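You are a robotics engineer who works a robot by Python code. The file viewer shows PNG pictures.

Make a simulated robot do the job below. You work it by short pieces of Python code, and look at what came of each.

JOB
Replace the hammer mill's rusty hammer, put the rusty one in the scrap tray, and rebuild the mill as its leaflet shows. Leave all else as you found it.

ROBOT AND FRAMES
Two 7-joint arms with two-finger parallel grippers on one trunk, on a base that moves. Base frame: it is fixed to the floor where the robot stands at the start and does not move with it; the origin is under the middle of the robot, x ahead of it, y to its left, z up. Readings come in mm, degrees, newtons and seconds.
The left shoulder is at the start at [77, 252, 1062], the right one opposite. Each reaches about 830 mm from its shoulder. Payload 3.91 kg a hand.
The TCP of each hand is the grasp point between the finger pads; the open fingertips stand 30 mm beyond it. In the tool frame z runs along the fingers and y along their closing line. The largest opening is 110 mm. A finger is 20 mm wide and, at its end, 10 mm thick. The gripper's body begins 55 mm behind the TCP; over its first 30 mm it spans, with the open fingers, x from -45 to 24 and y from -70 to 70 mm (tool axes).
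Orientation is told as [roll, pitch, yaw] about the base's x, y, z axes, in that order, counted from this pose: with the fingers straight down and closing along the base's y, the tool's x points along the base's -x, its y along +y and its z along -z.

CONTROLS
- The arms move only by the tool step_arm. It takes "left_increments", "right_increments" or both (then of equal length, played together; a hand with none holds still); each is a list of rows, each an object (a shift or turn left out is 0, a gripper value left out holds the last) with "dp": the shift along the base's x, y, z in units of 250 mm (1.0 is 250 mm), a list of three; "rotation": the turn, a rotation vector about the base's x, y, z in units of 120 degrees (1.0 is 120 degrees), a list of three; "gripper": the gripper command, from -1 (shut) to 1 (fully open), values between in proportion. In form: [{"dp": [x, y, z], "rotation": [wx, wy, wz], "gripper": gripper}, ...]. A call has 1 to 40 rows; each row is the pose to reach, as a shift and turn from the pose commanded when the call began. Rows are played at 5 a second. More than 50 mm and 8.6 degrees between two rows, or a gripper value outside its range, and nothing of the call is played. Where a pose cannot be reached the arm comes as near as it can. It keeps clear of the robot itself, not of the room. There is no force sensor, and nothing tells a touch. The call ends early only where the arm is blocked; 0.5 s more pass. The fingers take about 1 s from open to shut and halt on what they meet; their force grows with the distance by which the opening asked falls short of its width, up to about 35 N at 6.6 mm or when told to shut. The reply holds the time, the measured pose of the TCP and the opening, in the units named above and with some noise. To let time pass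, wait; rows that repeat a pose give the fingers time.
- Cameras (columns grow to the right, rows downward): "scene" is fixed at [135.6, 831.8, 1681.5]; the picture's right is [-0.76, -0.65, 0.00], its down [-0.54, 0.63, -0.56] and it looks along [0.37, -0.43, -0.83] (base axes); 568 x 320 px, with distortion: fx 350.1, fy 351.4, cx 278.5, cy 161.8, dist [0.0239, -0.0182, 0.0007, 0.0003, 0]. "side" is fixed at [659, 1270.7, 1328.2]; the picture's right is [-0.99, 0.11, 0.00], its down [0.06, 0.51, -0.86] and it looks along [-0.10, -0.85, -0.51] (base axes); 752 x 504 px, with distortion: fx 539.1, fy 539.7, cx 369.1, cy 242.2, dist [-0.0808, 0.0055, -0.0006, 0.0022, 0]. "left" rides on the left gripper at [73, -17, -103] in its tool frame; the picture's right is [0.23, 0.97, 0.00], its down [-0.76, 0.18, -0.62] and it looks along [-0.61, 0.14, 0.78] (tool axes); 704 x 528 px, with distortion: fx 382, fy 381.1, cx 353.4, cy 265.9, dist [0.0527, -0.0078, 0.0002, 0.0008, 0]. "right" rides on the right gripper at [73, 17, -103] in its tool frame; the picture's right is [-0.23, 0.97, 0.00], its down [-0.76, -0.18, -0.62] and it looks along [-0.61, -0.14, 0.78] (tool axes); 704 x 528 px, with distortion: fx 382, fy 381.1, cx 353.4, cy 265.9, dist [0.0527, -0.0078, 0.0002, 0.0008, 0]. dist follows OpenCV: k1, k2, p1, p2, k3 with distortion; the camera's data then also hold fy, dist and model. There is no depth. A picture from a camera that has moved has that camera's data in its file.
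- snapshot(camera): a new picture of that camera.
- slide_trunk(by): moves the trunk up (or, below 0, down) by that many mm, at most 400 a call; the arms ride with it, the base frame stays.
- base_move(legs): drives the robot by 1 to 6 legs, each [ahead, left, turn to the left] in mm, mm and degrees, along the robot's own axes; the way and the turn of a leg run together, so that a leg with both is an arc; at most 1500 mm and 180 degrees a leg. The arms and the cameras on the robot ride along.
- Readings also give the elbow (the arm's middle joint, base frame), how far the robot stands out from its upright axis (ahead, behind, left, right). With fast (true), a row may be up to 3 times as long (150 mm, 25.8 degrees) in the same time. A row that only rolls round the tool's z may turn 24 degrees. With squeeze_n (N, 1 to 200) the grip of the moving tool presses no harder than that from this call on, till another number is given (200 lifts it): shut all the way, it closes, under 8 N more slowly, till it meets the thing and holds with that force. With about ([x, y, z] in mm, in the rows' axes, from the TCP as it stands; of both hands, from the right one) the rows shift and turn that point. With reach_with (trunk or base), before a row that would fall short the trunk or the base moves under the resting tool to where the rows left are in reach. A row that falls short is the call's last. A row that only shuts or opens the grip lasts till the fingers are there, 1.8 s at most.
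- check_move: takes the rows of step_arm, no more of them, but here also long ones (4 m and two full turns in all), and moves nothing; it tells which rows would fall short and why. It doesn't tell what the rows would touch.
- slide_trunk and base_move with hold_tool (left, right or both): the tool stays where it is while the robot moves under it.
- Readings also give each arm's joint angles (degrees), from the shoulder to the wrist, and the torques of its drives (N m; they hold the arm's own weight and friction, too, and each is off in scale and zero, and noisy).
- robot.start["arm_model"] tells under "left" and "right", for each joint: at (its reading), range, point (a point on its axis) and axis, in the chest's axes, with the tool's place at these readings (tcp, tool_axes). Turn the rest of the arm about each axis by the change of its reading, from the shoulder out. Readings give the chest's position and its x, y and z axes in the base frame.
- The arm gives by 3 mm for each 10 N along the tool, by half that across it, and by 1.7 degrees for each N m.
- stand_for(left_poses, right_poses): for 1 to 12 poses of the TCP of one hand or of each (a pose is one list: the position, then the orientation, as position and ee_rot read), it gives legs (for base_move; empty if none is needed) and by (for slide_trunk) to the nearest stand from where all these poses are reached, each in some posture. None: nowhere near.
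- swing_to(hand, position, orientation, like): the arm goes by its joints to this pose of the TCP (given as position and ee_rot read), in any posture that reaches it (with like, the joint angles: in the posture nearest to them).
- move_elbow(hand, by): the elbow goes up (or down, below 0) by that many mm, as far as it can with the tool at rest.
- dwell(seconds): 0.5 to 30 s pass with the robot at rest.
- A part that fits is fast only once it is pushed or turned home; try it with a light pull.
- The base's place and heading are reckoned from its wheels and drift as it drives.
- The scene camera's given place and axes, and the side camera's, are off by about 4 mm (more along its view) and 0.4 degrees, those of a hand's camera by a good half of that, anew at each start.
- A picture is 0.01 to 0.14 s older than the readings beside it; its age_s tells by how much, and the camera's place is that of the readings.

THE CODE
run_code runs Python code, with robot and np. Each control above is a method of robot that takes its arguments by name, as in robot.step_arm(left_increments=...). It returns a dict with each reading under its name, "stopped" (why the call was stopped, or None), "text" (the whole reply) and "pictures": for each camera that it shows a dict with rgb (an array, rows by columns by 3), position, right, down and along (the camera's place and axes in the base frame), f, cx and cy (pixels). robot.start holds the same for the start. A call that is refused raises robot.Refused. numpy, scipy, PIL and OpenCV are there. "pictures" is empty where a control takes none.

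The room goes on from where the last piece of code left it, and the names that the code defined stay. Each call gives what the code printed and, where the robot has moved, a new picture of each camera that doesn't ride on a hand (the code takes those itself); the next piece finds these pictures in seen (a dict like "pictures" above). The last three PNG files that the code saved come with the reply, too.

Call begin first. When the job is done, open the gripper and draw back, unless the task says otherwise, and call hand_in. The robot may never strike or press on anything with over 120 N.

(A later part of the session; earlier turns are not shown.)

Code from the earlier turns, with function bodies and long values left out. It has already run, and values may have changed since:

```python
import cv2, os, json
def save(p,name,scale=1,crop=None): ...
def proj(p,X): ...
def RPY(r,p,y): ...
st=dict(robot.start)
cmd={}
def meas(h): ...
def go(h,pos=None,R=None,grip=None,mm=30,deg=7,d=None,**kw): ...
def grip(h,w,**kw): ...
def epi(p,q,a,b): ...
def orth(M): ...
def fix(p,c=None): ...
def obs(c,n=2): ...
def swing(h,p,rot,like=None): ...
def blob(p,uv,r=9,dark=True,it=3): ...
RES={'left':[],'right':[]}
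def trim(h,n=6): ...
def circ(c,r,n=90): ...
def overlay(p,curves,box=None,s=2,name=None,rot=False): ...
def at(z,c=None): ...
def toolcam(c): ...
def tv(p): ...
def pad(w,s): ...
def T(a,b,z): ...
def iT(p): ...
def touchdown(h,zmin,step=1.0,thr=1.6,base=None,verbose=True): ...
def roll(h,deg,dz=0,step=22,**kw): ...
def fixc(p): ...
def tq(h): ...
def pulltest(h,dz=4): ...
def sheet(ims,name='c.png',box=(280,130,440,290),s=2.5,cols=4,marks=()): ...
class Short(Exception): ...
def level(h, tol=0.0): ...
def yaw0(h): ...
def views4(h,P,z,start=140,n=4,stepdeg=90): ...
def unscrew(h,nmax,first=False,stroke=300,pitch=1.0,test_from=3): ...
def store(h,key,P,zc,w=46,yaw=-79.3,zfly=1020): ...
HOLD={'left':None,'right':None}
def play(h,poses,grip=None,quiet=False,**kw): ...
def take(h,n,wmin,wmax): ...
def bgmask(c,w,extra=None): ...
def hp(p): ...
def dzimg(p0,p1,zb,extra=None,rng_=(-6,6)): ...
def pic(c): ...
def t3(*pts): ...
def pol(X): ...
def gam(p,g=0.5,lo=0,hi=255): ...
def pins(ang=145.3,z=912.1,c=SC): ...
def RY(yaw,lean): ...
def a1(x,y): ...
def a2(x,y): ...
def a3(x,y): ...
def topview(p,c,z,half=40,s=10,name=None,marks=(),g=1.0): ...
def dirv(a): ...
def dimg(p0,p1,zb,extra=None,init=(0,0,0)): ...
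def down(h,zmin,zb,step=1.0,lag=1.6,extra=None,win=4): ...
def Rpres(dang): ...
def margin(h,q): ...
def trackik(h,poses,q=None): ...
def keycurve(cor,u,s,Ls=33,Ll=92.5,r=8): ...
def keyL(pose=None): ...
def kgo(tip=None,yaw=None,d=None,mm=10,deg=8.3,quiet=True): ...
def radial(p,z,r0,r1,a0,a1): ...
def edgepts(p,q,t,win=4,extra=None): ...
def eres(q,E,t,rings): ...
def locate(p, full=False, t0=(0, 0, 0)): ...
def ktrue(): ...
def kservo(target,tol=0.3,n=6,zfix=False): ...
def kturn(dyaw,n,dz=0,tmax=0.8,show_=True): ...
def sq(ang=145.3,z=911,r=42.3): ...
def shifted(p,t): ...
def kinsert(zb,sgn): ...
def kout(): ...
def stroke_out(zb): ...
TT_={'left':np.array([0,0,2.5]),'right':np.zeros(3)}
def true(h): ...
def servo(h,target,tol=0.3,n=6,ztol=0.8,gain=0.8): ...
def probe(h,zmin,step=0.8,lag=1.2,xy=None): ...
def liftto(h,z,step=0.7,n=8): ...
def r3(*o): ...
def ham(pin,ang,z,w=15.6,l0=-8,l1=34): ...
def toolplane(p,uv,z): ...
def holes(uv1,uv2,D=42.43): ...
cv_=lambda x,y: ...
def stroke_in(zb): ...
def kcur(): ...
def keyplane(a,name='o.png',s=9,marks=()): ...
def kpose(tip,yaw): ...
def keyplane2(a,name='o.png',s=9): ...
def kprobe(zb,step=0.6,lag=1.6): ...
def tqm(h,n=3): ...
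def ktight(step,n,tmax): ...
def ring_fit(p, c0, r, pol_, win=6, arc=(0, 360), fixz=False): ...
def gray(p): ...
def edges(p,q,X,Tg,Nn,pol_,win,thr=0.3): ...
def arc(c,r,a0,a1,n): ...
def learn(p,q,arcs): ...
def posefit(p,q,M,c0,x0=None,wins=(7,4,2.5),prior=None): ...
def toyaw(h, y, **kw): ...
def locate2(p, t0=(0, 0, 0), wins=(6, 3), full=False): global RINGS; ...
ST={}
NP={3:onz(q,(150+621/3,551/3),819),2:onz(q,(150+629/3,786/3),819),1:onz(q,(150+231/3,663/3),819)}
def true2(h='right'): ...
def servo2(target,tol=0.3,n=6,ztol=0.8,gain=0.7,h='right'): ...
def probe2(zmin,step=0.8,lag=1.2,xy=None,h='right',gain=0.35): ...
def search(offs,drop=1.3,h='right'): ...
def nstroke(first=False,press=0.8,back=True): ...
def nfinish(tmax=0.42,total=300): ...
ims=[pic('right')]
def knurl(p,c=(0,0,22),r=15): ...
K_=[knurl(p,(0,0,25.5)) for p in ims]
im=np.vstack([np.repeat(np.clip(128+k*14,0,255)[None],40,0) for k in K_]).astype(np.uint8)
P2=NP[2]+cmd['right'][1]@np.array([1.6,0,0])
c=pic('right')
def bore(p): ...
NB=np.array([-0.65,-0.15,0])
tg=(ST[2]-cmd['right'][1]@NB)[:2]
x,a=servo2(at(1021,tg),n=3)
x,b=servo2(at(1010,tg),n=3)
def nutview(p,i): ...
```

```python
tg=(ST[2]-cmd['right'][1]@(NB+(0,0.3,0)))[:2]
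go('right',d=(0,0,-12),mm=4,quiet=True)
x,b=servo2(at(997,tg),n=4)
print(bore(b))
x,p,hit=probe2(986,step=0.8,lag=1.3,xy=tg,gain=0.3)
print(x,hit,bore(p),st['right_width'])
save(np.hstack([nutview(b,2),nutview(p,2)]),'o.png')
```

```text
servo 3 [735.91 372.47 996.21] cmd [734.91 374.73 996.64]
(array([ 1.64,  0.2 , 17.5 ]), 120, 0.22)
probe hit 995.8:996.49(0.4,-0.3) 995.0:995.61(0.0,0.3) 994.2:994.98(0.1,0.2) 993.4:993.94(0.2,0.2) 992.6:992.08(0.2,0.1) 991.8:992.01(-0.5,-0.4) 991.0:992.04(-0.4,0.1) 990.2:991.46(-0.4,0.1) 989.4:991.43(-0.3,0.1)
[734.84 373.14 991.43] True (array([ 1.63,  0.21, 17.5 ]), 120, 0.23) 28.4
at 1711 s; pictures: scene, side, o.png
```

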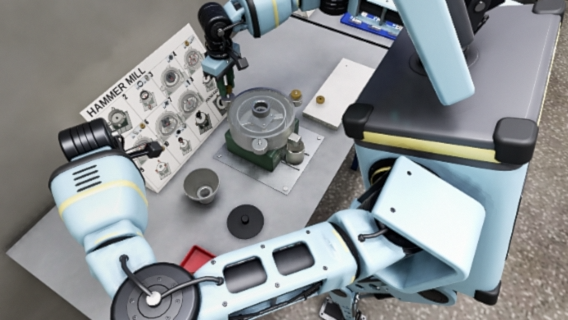

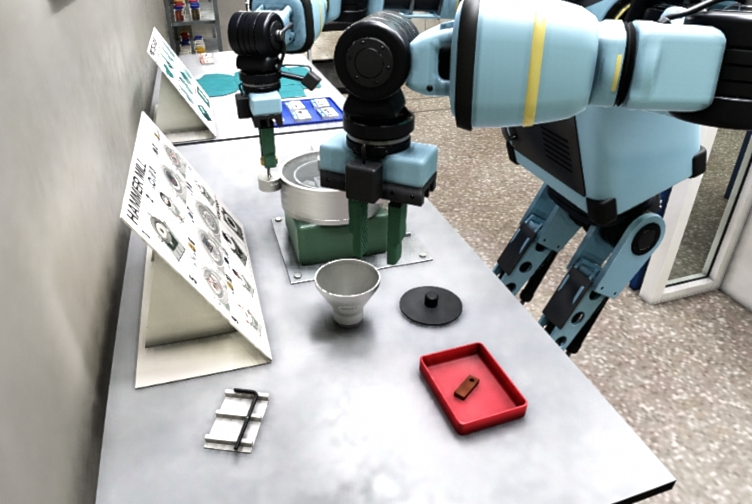

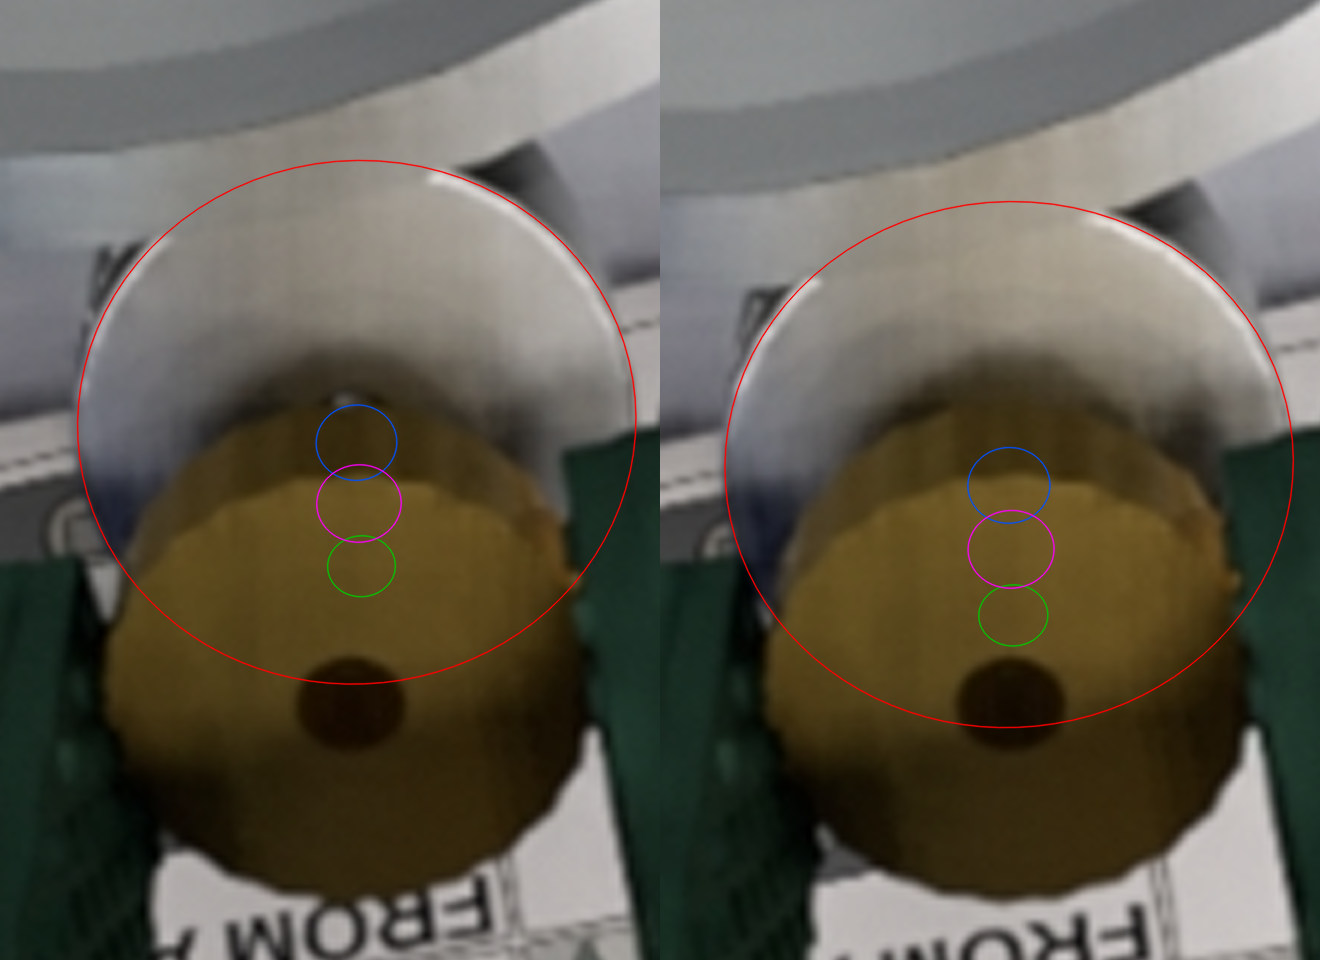

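```python
ok,x,p=search([(0.6,0.0),(1.2,0.0),(1.6,0.0),(1.0,0.9),(0.2,1.1),(-0.7,0.6),(-1.0,-0.2),(-0.3,-1.0),(0.6,-1.1),(1.4,-0.7),(2.3,0)],drop=1.1)
print(ok,x,bore(p),st['right_width'])
save(nutview(p,2),'o.png')
```

```text
(0.6, 0.0) [0.31 0.19] 991.41
(1.2, 0.0) [0.81 0.42] 991.33
(1.6, 0.0) [0.97 0.52] 991.28
(1.0, 0.9) [1.21 0.45] 991.2
(0.2, 1.1) [1.16 1.06] 991.41
(-0.7, 0.6) [1.11 1.19] 991.56
(-1.0, -0.2) [-0.23  1.34] 991.51
(-0.3, -1.0) [-0.22  0.46] 991.44
(0.6, -1.1) [0.09 0.04] 991.18
(1.4, -0.7) [0.43 0.07] 991.32
(2.3, 0) [1.69 0.39] 991.39
False [733.44 373.15 991.39] (array([ 1.63,  0.22, 17.5 ]), 120, 0.24) 28.4
at 1716 s; pictures: scene, side, o.png
```

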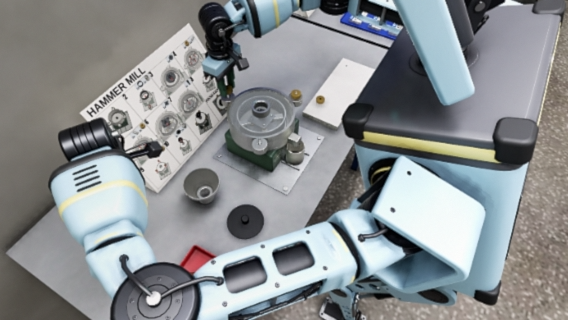

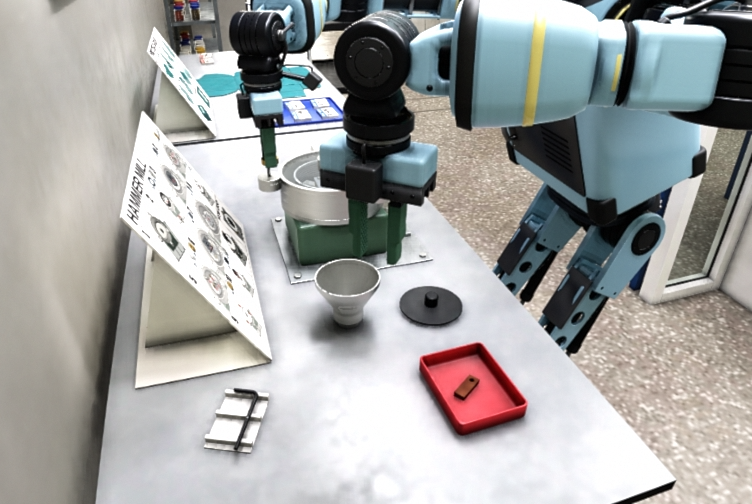

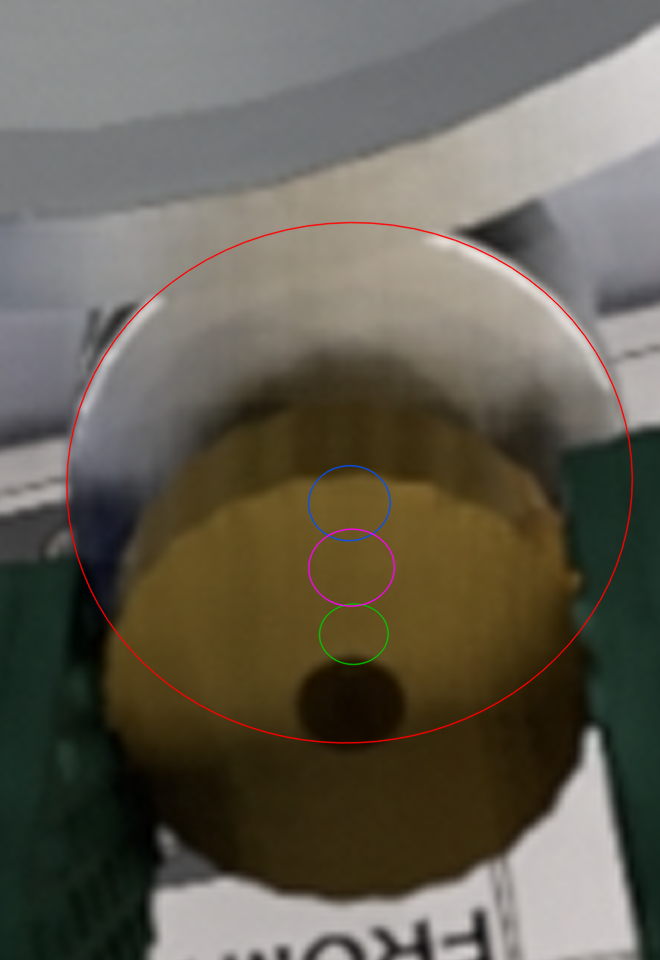

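```python
ok,x,p=search([(-2.4,0.1),(-3.0,0.2),(-3.5,0.2),(-4.0,0.2),(-4.5,0.2),(-4.5,1.0),(-3.8,1.0),(-3.8,-0.8),(-4.5,-0.8),(-5.2,0)],drop=1.1)
print(ok,x,bore(p),st['right_width'])
save(nutview(p,2),'o.png')
```

```text
(-2.4, 0.1) [1.73 0.35] 991.37
(-3.0, 0.2) [1.11 0.22] 991.57
(-3.5, 0.2) [0.33 0.14] 991.48
(-4.0, 0.2) [-1.62 -0.45] 988.57
True [736.84 372.94 988.57] (array([ 1.63,  0.21, 17.5 ]), 120, 0.23) 28.4
at 1718 s; pictures: scene, side, o.png
```

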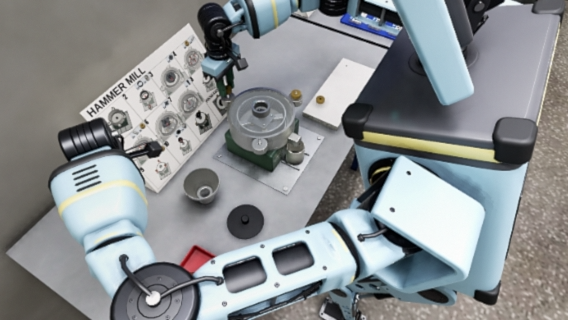

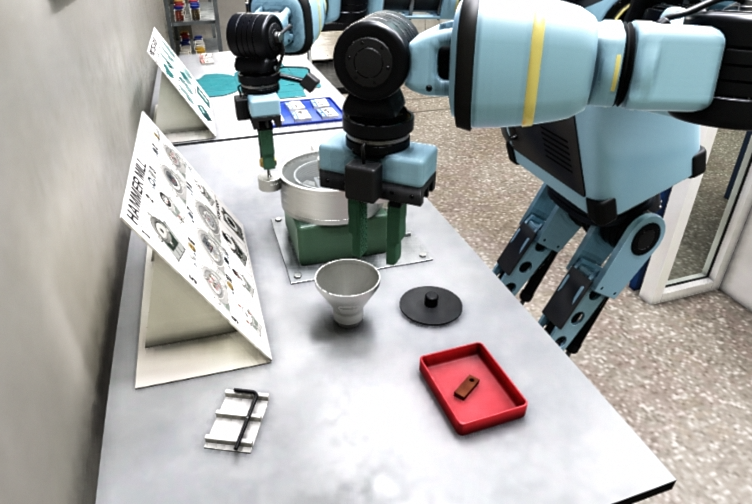

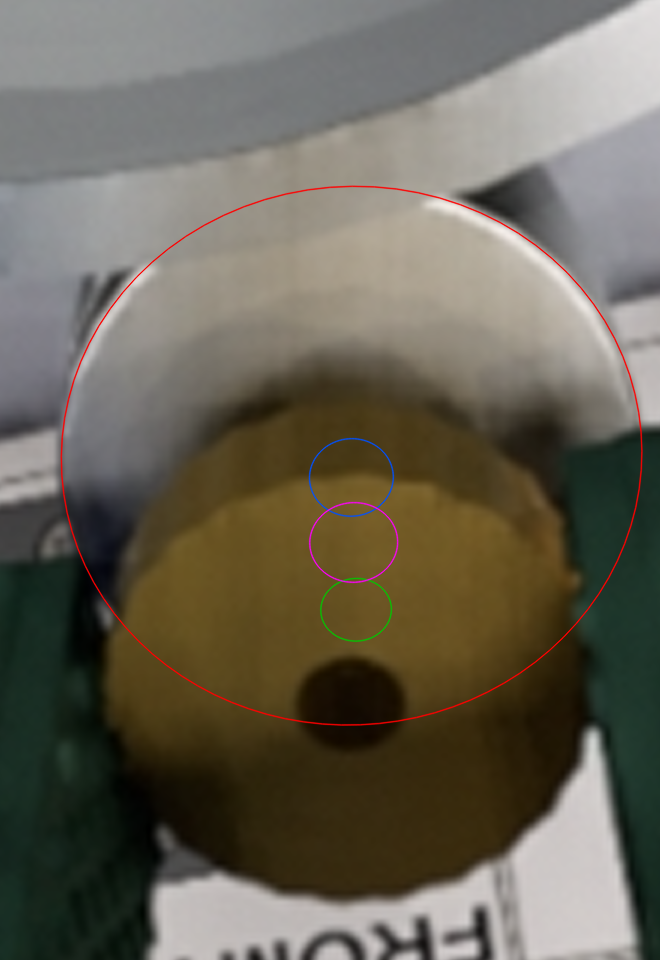

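```python
x,p,hit=probe2(975.5,step=1.0,lag=1.4)
print(x,hit,st['right_width'])
i0=nutview(p,2)
grip('right',42,quiet=True,squeeze_n=200);HOLD['right']=None
TT_['right']=np.array([0,-1,0.5]);x,p=true2();x,p=true2();print(x,cmd['right'][0])
x,p=servo2(at(974.3,ST[2]-cmd['right'][1]@np.array([0,0.3,0])),n=5)
ims=[p]
print(st['right_joint angles'])
roll('right',-80);ims.append(pic('right'))
roll('right',-90);ims.append(pic('right'))
roll('right',170+150+st['right_joint angles'][6]-170);ims.append(pic('right'))
print(st['right_joint angles'],cmd['right'][0],meas('right')[0])
sheet(ims,'c.png',box=(300,160,420,280),s=3.2,cols=4,marks=[circ((0,0,16),2.3),circ((0,0,17),15)])
save(i0,'o.png')
```

```text
probe hit 988.4:989.19(736.6,373.0) 987.4:987.83(736.5,373.1) 986.4:986.90(736.6,373.2) 985.4:986.18(736.6,373.1) 984.4:985.11(736.6,373.1) 983.4:984.54(736.6,373.1) 982.4:983.13(736.7,373.1) 981.4:981.87(736.7,373.2) 980.4:981.37(736.7,373.3) 979.4:979.91(736.8,373.2) 978.4:978.97(736.8,373.4) 977.4:978.30(736.8,373.3) 976.4:977.37(737.0,373.1) 975.4:975.71(737.1,372.8) 974.4:975.77(737.1,372.8) 973.4:975.68(737.1,372.8) 972.4:975.65(737.1,372.8)
[737.12 372.82 975.65] True 28.3
[736.35 373.75 972.61] [736.38 375.35 972.44]
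servo 3 [735.87 372.77 974.76] cmd [735.96 375.   974.45]
[113.7, 7.8, -100.6, 61.9, -82.6, 82.7, -126.4]
[112.8, 8.1, -98.8, 62.1, -84.2, 83.6, -150.0] [735.96 375.   974.45] [735.1 374.7 975.5]
at 1733 s; pictures: scene, side, c.png, o.png
```

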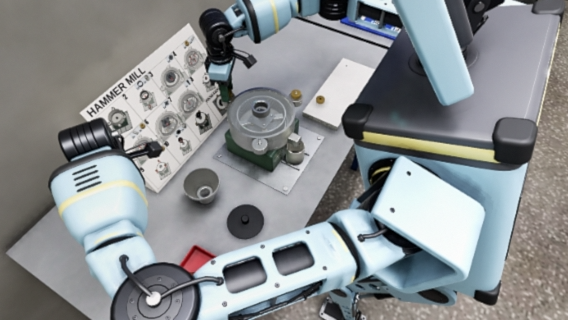

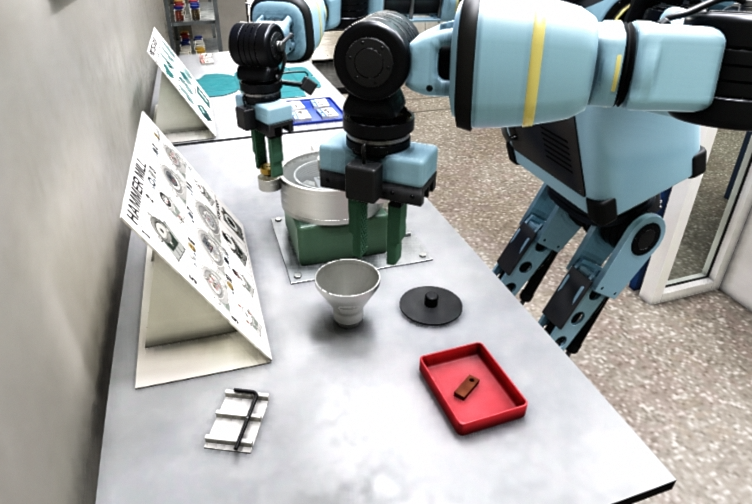

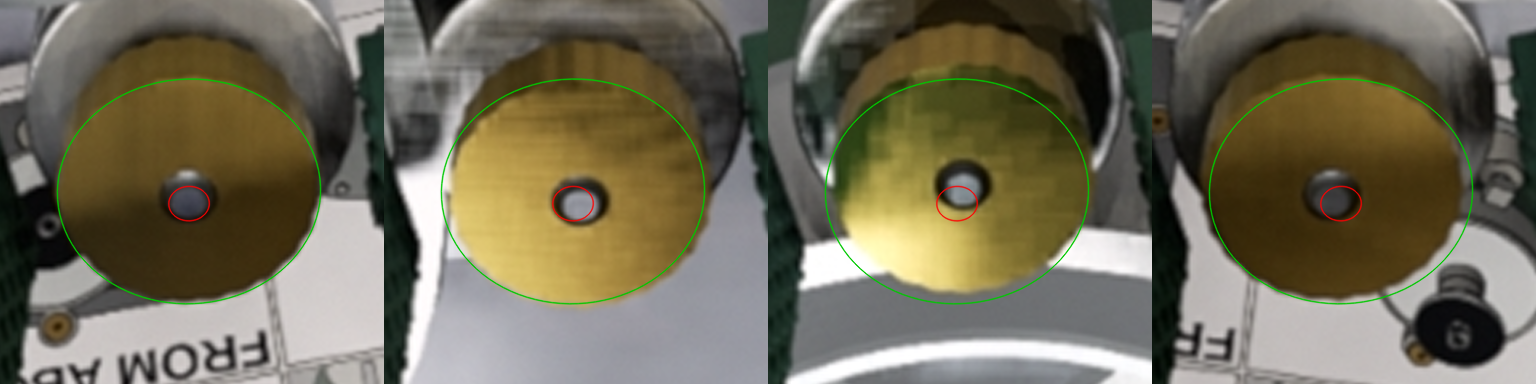

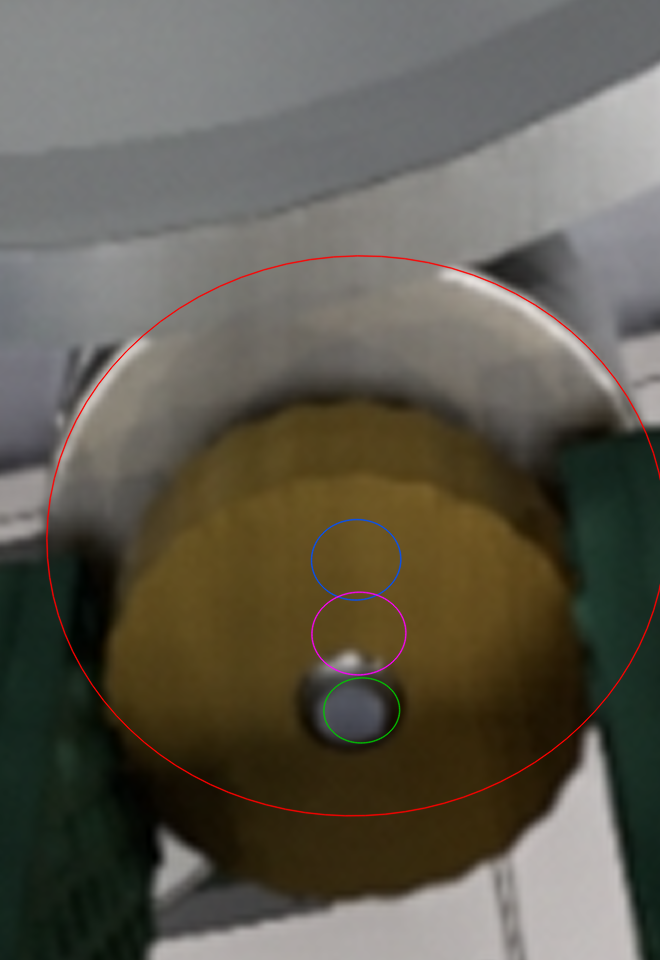

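```python
go('right',d=(0.8,-0.5,-0.3),quiet=True)
a=nstroke(press=1.5)
go('right',d=(0,0,1.0),quiet=True)
pl_=pulltest('right',4);print('pull',pl_);go('right',d=(0,0,-4),quiet=True)
grip('right',42,quiet=True);ims=[a]
if pl_<1.5:
    for k in range(3):
        roll('right',300);go('right',d=(0,0,0.2),quiet=True)
        ims.append(nstroke(press=0.8))
        grip('right',42,quiet=True)
    roll('right',300)
sheet(ims,'c.png',box=(290,130,430,280),s=2.7,cols=4,marks=[circ((0,0,16),2.3),circ((0,0,17),15)])
```

```text
grip 28.5
t7 [0.12, 0.15, 0.13] w 28.5 z 972.6 [735.9 373.3 974.1] 148.2
pull 0.0
grip 28.7
t7 [0.14, 0.07, -0.08] w 28.7 z 973.0 [735.9 374.4 972.5] 148.3
grip 28.6
t7 [0.11, 0.1, -0.04] w 28.5 z 972.4 [736.  373.9 972.7] 147.9
grip 28.3
t7 [0.02, 0.09, 0.0] w 28.3 z 971.8 [735.8 374.2 971.7] 148.4
at 1778 s; pictures: scene, side, c.png
```

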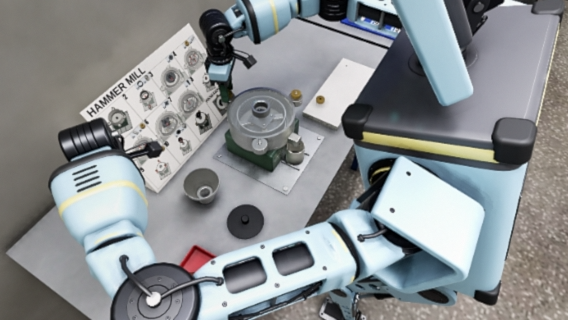

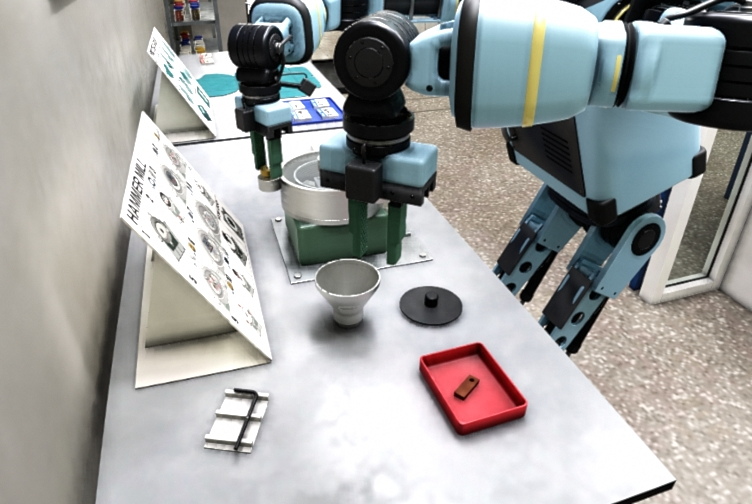

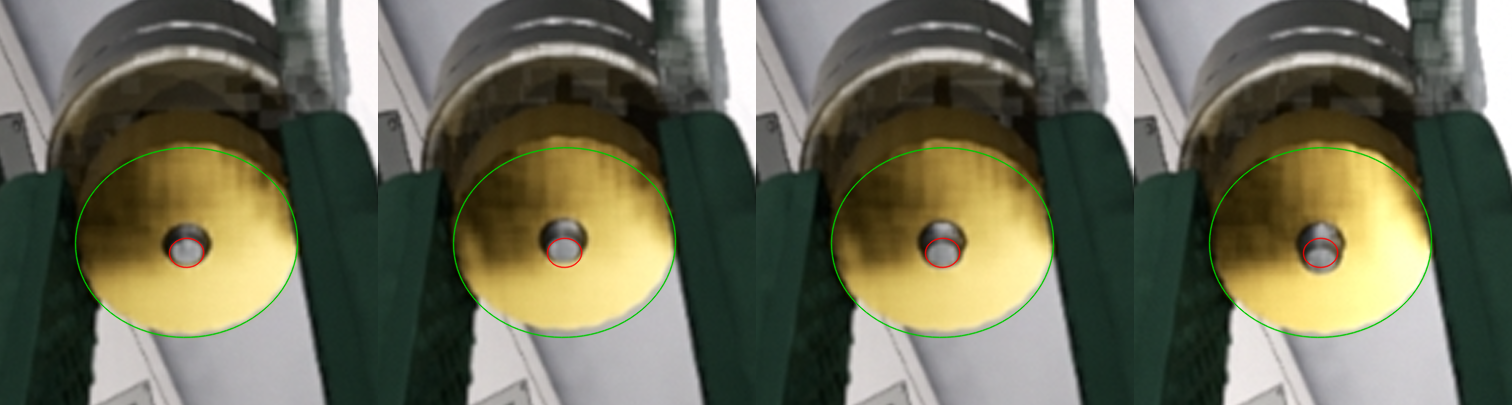

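```python
def nfinish(tmax=0.48,total=318):
    roll('right',st['right_joint angles'][6]+160)
    take('right',200,27,31);HOLD['right']=None
    go('right',d=(0,0,-0.6),quiet=True);done=0;log=[];t=[0,0]
    while done<total:
        s=20 if done<180 else 10 if np.mean(t[-2:])<0.25 else 5
        roll('right',-s);done+=s;t.append(tq('right'));log.append('%d:%.2f'%(done,t[-1]))
        if np.mean(t[-2:])>tmax: break
    print(' '.join(log),'w',st['right_width'],'q7',st['right_joint angles'][6],meas('right')[0]);return np.mean(t[-2:]),done
print(nfinish())
b=pic('right')
sheet([b],'c.png',box=(290,130,430,280),s=4,cols=4,marks=[circ((0,0,16),2.3),circ((0,0,17),15)])
```

```text
grip 28.2
20:0.09 40:0.10 60:0.12 80:0.05 100:-0.09 120:0.07 140:0.00 160:0.08 180:0.08 190:0.01 200:0.10 210:0.06 220:0.09 230:0.12 240:0.14 250:0.21 260:0.32 265:0.35 270:0.30 275:0.34 280:0.37 285:0.38 290:0.52 295:0.46 w 28.4 q7 133.4 [736.  374.5 970.3]
(np.float64(0.49), 295)
at 1794 s; pictures: scene, side, c.png
```

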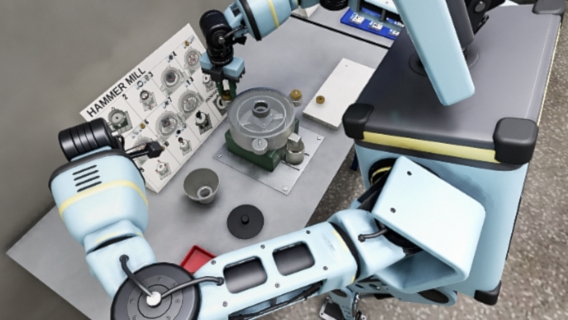

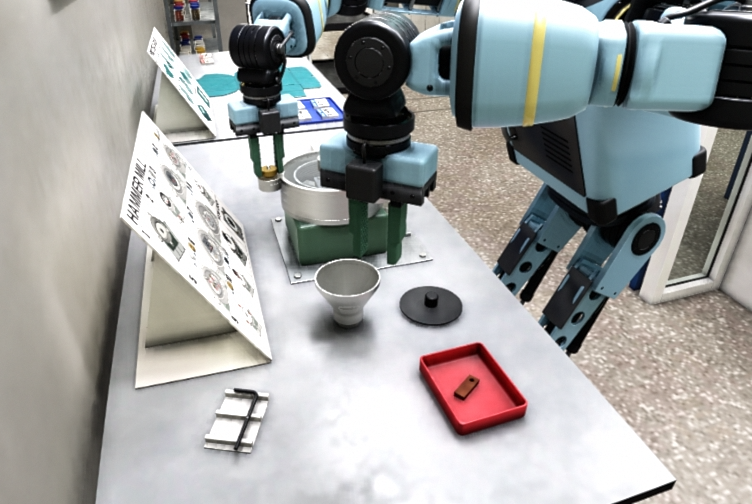

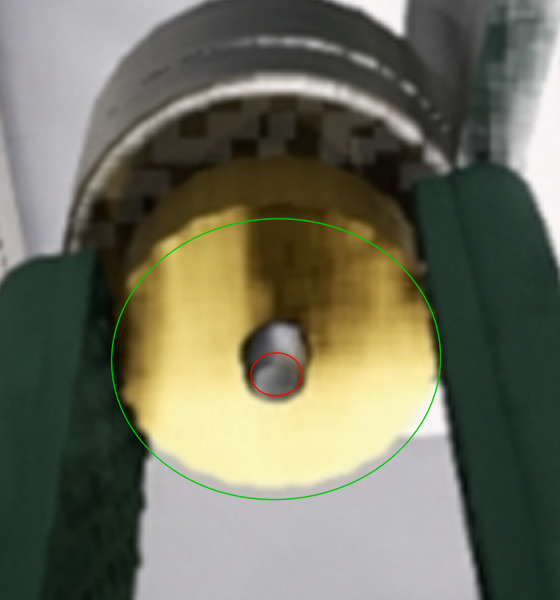

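```python
for k in range(2): roll('right',-5);print(tq('right'))
roll('right',1);grip('right',42,quiet=True)
go('right',d=(0,0,38),mm=10,quiet=True)
toyaw('right',-229.3)
go('right',(680,220,1010),RPY(0,0,-229.3),mm=25,quiet=True)
go('right',at(1000,NP[1]),mm=25,quiet=True)
go('right',at(900,NP[1]),mm=20,quiet=True)
go('right',at(850,NP[1]),mm=10,quiet=True)
go('right',at(837,NP[1]),mm=3)
a=pic('right');print(bore(a))
sheet([a],'c.png',box=(280,130,430,280),s=4,cols=3,marks=[circ((-0.7,0,17.5),15),circ((-0.7,0,17.5),3.2)])
```

```text
0.48
0.55
right pos [584.7 101.9 836.1] rot [0.1, 0.5, 130.9] w 42.1 err [-1.85 -0.71 -0.9 ] [-0.44 -0.25  0.2 ] q [ 113   56 -124  119 -106   62  127]
(array([ 1.15, -0.76, 17.5 ]), 120, 0.26)
at 1806 s; pictures: scene, side, c.png
```

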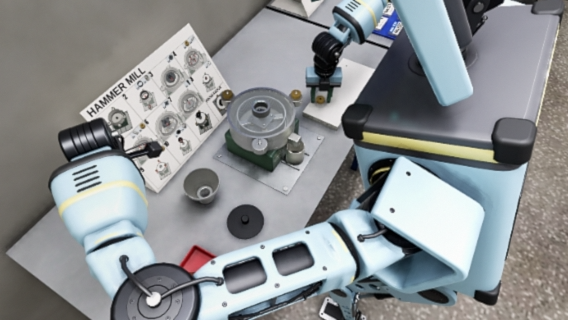

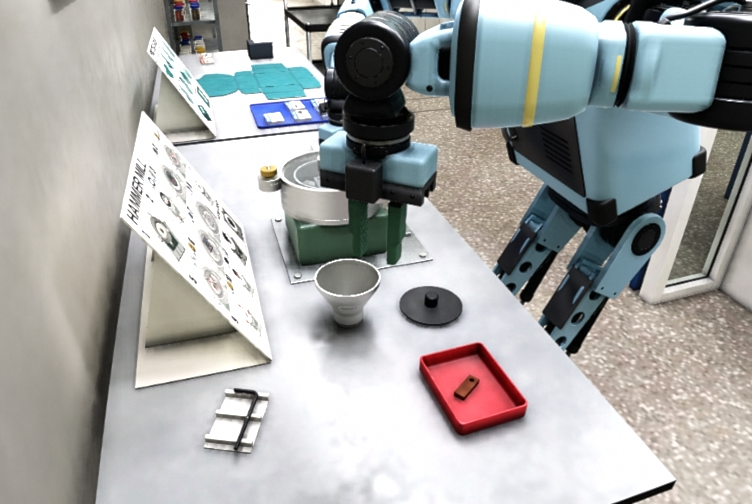

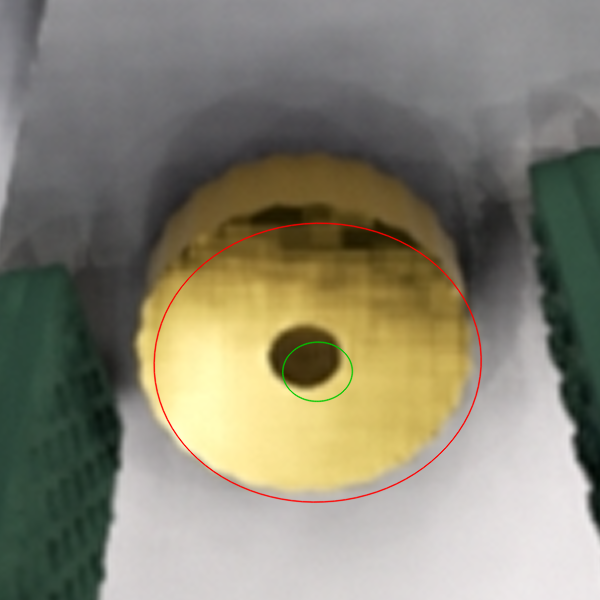

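```python
go('right',d=cmd['right'][1]@np.array([1.3,-0.6,1.0]),quiet=True)
take('right',18,27,31.5)
go('right',d=(0,0,10),mm=3,quiet=True)
go('right',d=(0,0,30),mm=10,quiet=True)
c=pic('right');print(bore(c))
go('right',at(1008,NP[1]),mm=12,quiet=True);b0=bore(pic('right'));print(b0)
assert b0 is None or b0[0][0]<2.5
go('right',at(1018,ST[1]),RPY(0,0,-229.3),mm=12)
TT_['right']=np.array([0,-0.5,0.5])
b1=bore(pic('right'));print(b1)
NB=np.array([-0.65,-0.15,0]);tg=(ST[1]-cmd['right'][1]@NB)[:2]
x,a=servo2(at(1019,tg),n=3)
print(bore(a),st['right_width'])
save(nutview(a,1),'o.png');sheet([c,a],'c.png',box=(290,140,420,270),s=4.5,cols=3,marks=[circ((-0.7,-0.2,17.5),15),circ((-0.7,-0.2,17.5),3.2)])
```

```text
grip 28.7
(array([-0.63, -0.17, 17.5 ]), 120, 0.24)
(array([-0.61, -0.19, 17.5 ]), 120, 0.23)
right pos [ 545.1  439.2 1018.9] rot [-0.1, 0.4, 130.9] w 28.7 err [-1.36 -0.31  0.9 ] [-0.24 -0.34  0.2 ] q [ 127    3 -104   95  -75   76  148]
(array([-0.61, -0.19, 17.5 ]), 120, 0.24)
servo 2 [ 547.3   439.42 1018.97] cmd [ 547.14  438.07 1018.85]
(array([-0.61, -0.18, 17.5 ]), 120, 0.23) 28.7
at 1821 s; pictures: scene, side, o.png, c.png
```

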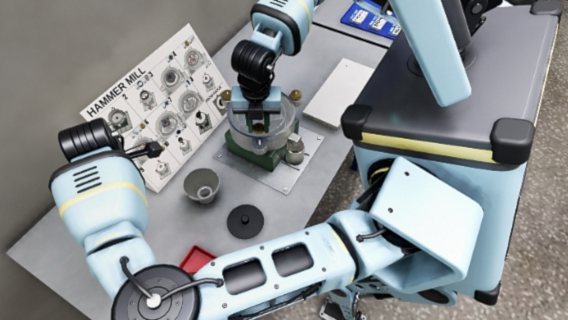

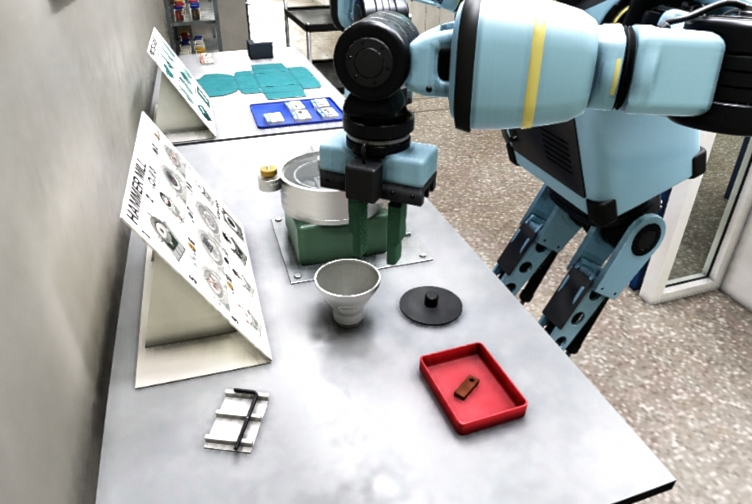

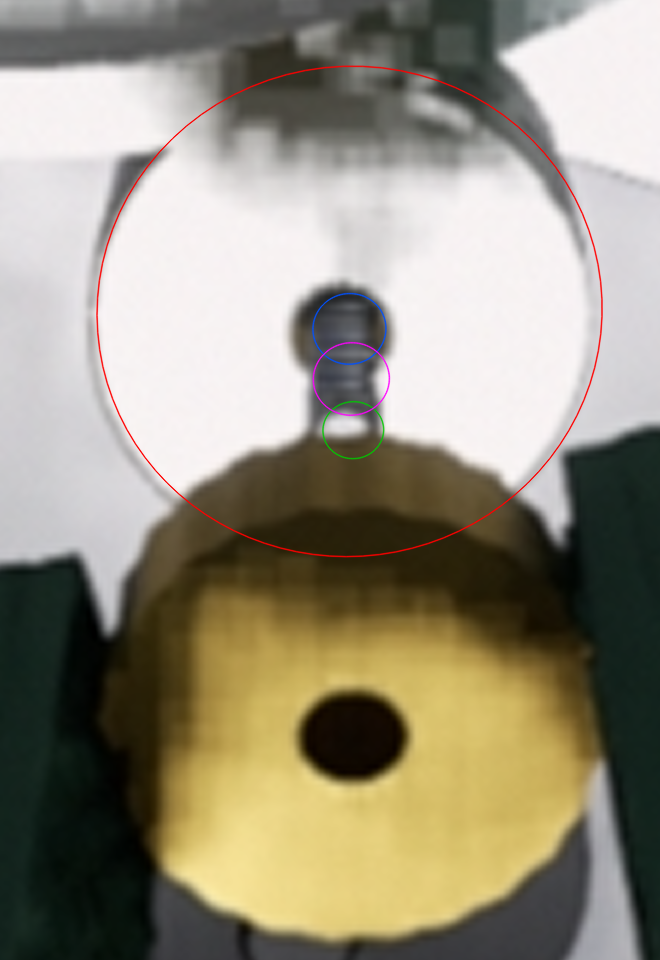

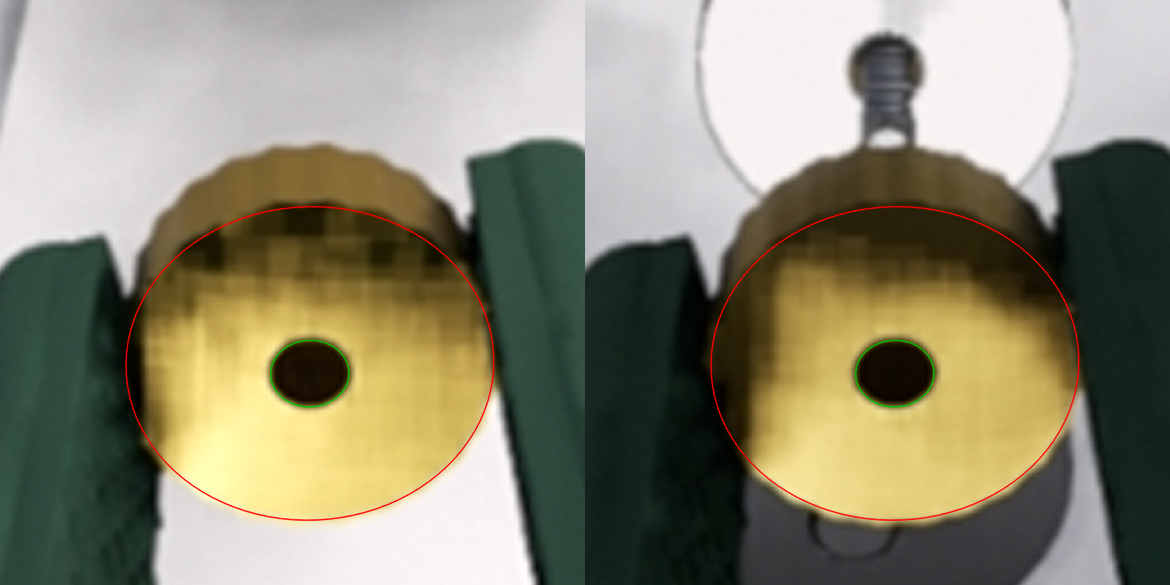

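```python
tg=(ST[1]+cmd['right'][1]@np.array([0.2,-0.6,0]))[:2]
go('right',d=(0,0,-25),mm=5,quiet=True)
x,b=servo2(at(993,tg),n=5)
x,p,hit=probe2(984.5,step=0.8,lag=1.3,xy=tg,gain=0.3)
print(x,hit,bore(p),st['right_width'])
save(np.hstack([nutview(b,1),nutview(p,1)]),'o.png')
```

```text
servo 1 [547.04 439.6  993.63] cmd [547.16 438.34 993.23]
probe hit 992.4:993.29(0.1,-0.2) 991.6:991.72(-0.0,-0.1) 990.8:991.28(0.0,-0.1) 990.0:990.40(0.1,-0.1) 989.2:989.39(0.1,-0.1) 988.4:988.80(0.1,-0.0) 987.6:988.72(0.2,-0.0) 986.8:988.34(0.1,-0.1) 986.0:988.03(0.3,-0.2)
[547.35 439.59 988.03] True (array([-0.6 , -0.17, 17.5 ]), 120, 0.23) 28.7
at 1826 s; pictures: scene, side, o.png
```

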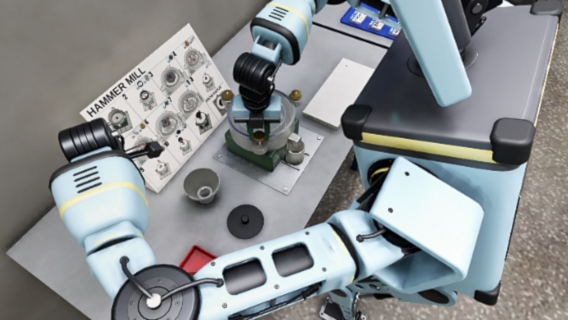

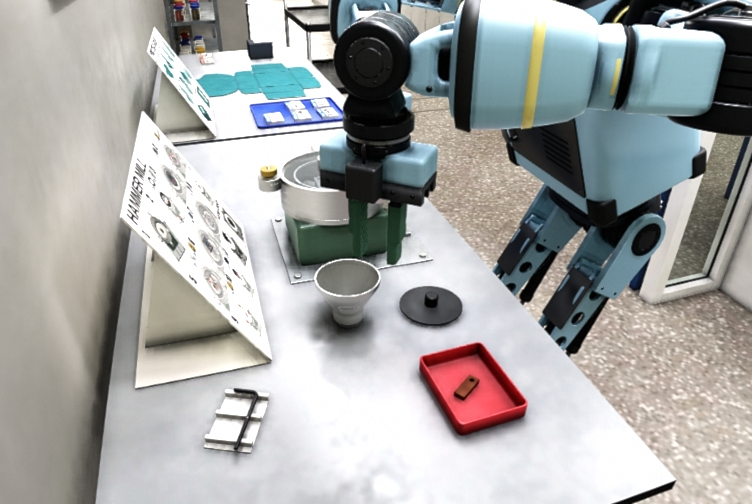

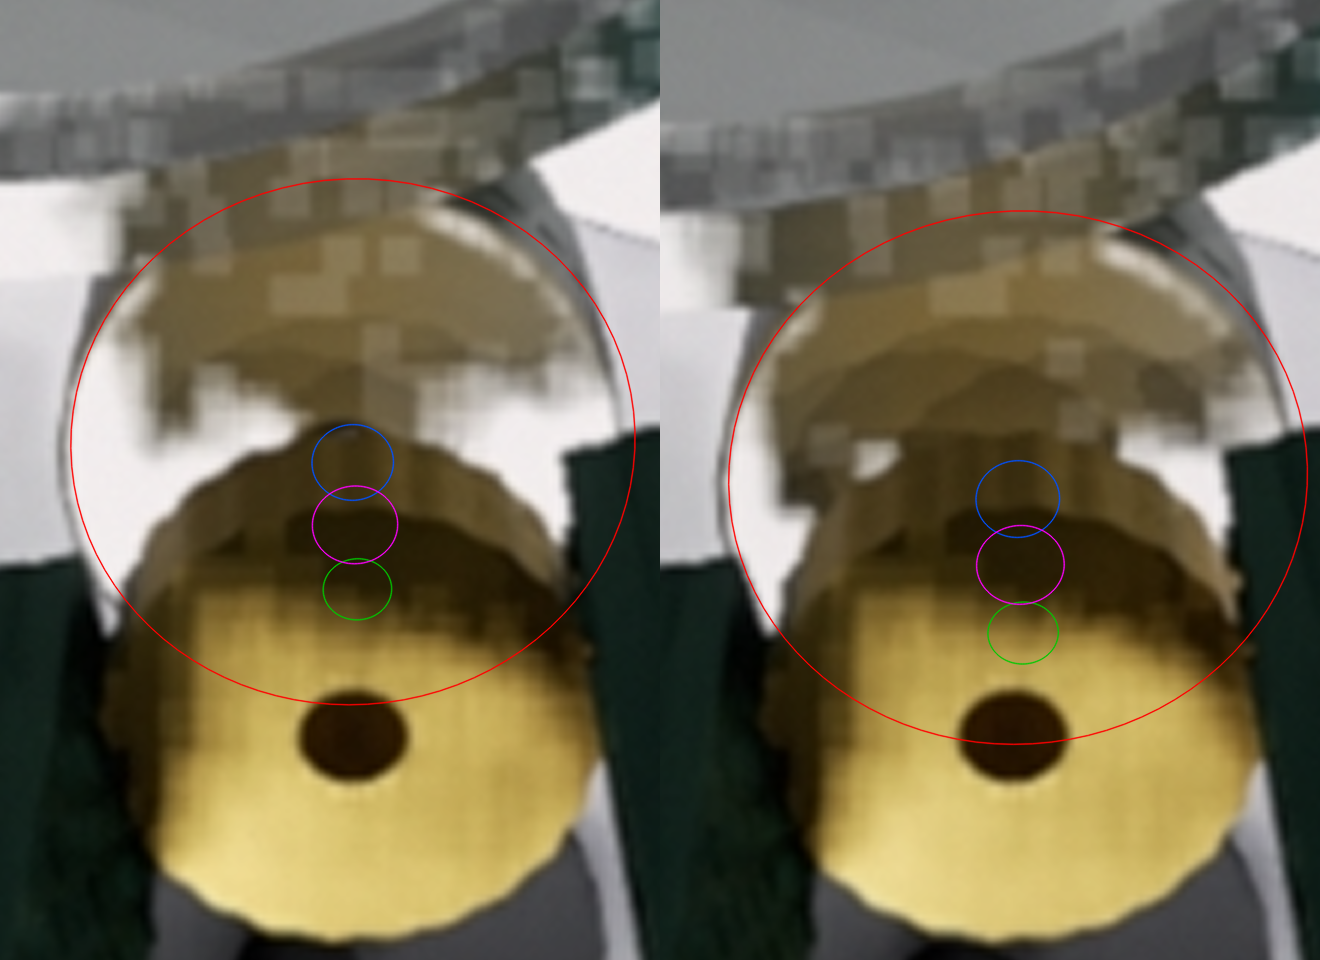

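```python
ok,x,p=search([(0.6,0.0),(1.2,0.0),(0.8,-0.8),(0.8,0.8),(-0.2,0.8),(-1.0,0.2),(-1.6,0),(-0.8,-0.8),(0.2,-1.2),(2.0,0)],drop=1.1)
print(ok,x,bore(p),st['right_width'])
if ok:
    x,p,hit=probe2(973.5,step=1.0,lag=1.4)
    print(x,hit,st['right_width'])
save(nutview(p,1),'o.png')
```

```text
(0.6, 0.0) [ 0.28 -0.11] 987.96
(1.2, 0.0) [ 0.39 -0.18] 988.05
(0.8, -0.8) [ 0.44 -0.19] 988.09
(0.8, 0.8) [ 0.38 -0.15] 988.03
(-0.2, 0.8) [0.64 0.02] 988.14
(-1.0, 0.2) [0.65 0.24] 988.35
(-1.6, 0) [0.39 0.42] 988.24
(-0.8, -0.8) [-0.85 -0.55] 985.61
True [546.9  440.75 985.61] (array([-0.56, -0.2 , 17.5 ]), 120, 0.24) 28.7
probe free 985.0:985.18(546.9,440.8) 984.0:984.50(546.8,440.8) 983.0:983.85(546.9,440.8) 982.0:982.75(546.8,440.8) 981.0:982.33(546.8,440.7) 980.0:980.40(546.6,440.6) 979.0:980.09(546.7,440.7) 978.0:979.29(546.8,440.8) 977.0:978.12(546.9,440.8) 976.0:977.13(546.8,440.8) 975.0:975.95(546.8,440.8) 974.0:974.74(546.8,440.8) 973.0:974.18(546.7,440.9) 972.0:972.89(546.6,441.0)
[546.57 440.96 972.89] False 28.7
at 1835 s; pictures: scene, side, o.png
```

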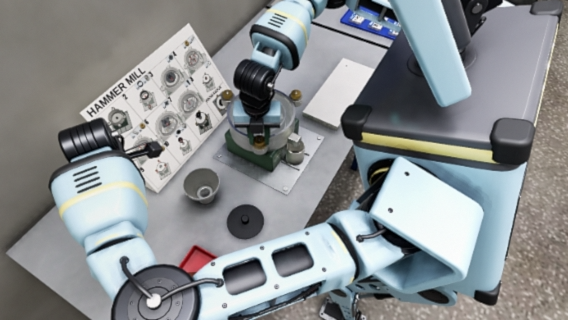

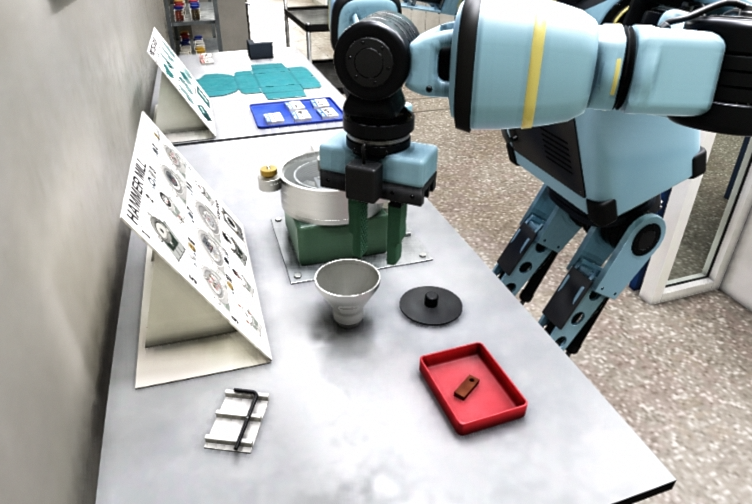

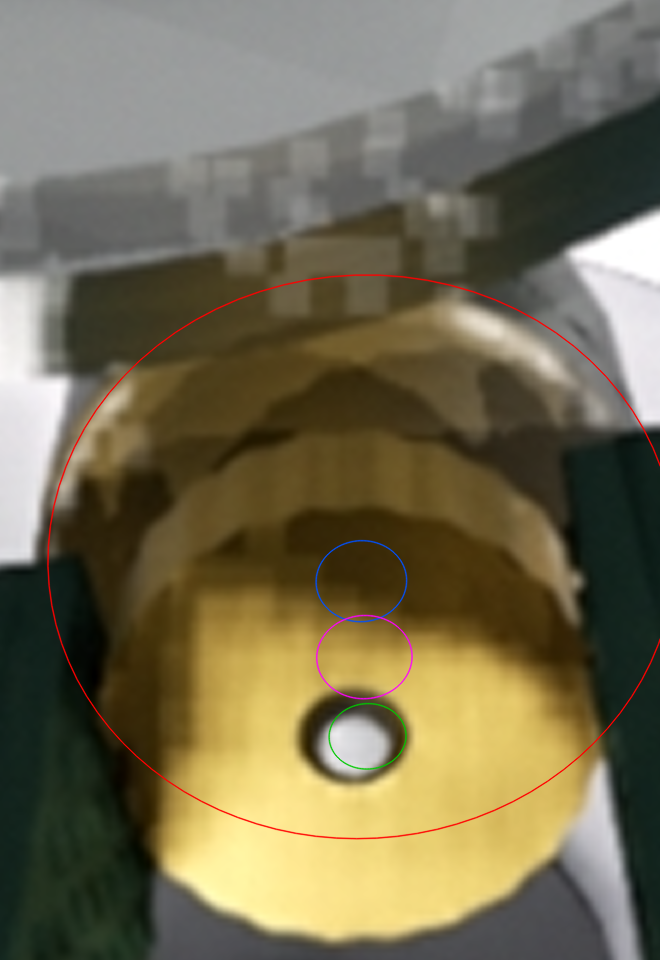

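```python
grip('right',42,quiet=True,squeeze_n=200);HOLD['right']=None
go('right',d=(0,0,1.8),quiet=True)
ims=[pic('right')];print(st['right_joint angles'],true2()[0])
for k in range(3): roll('right',100);ims.append(pic('right'))
print(st['right_joint angles'],cmd['right'][0],meas('right')[0])
sheet(ims,'c.png',box=(300,160,420,280),s=3.2,cols=4,marks=[circ((0,0,16),2.3),circ((0,0,17),15)])
```

```text
[123.2, 2.1, -107.2, 94.5, -79.1, 72.9, 148.9] [546.39 441.12 973.2 ]
[114.4, 4.0, -98.2, 94.1, -87.1, 82.1, -150.4] [547.05 439.75 973.83] [546.5 439.6 973.8]
at 1841 s; pictures: scene, side, c.png
```

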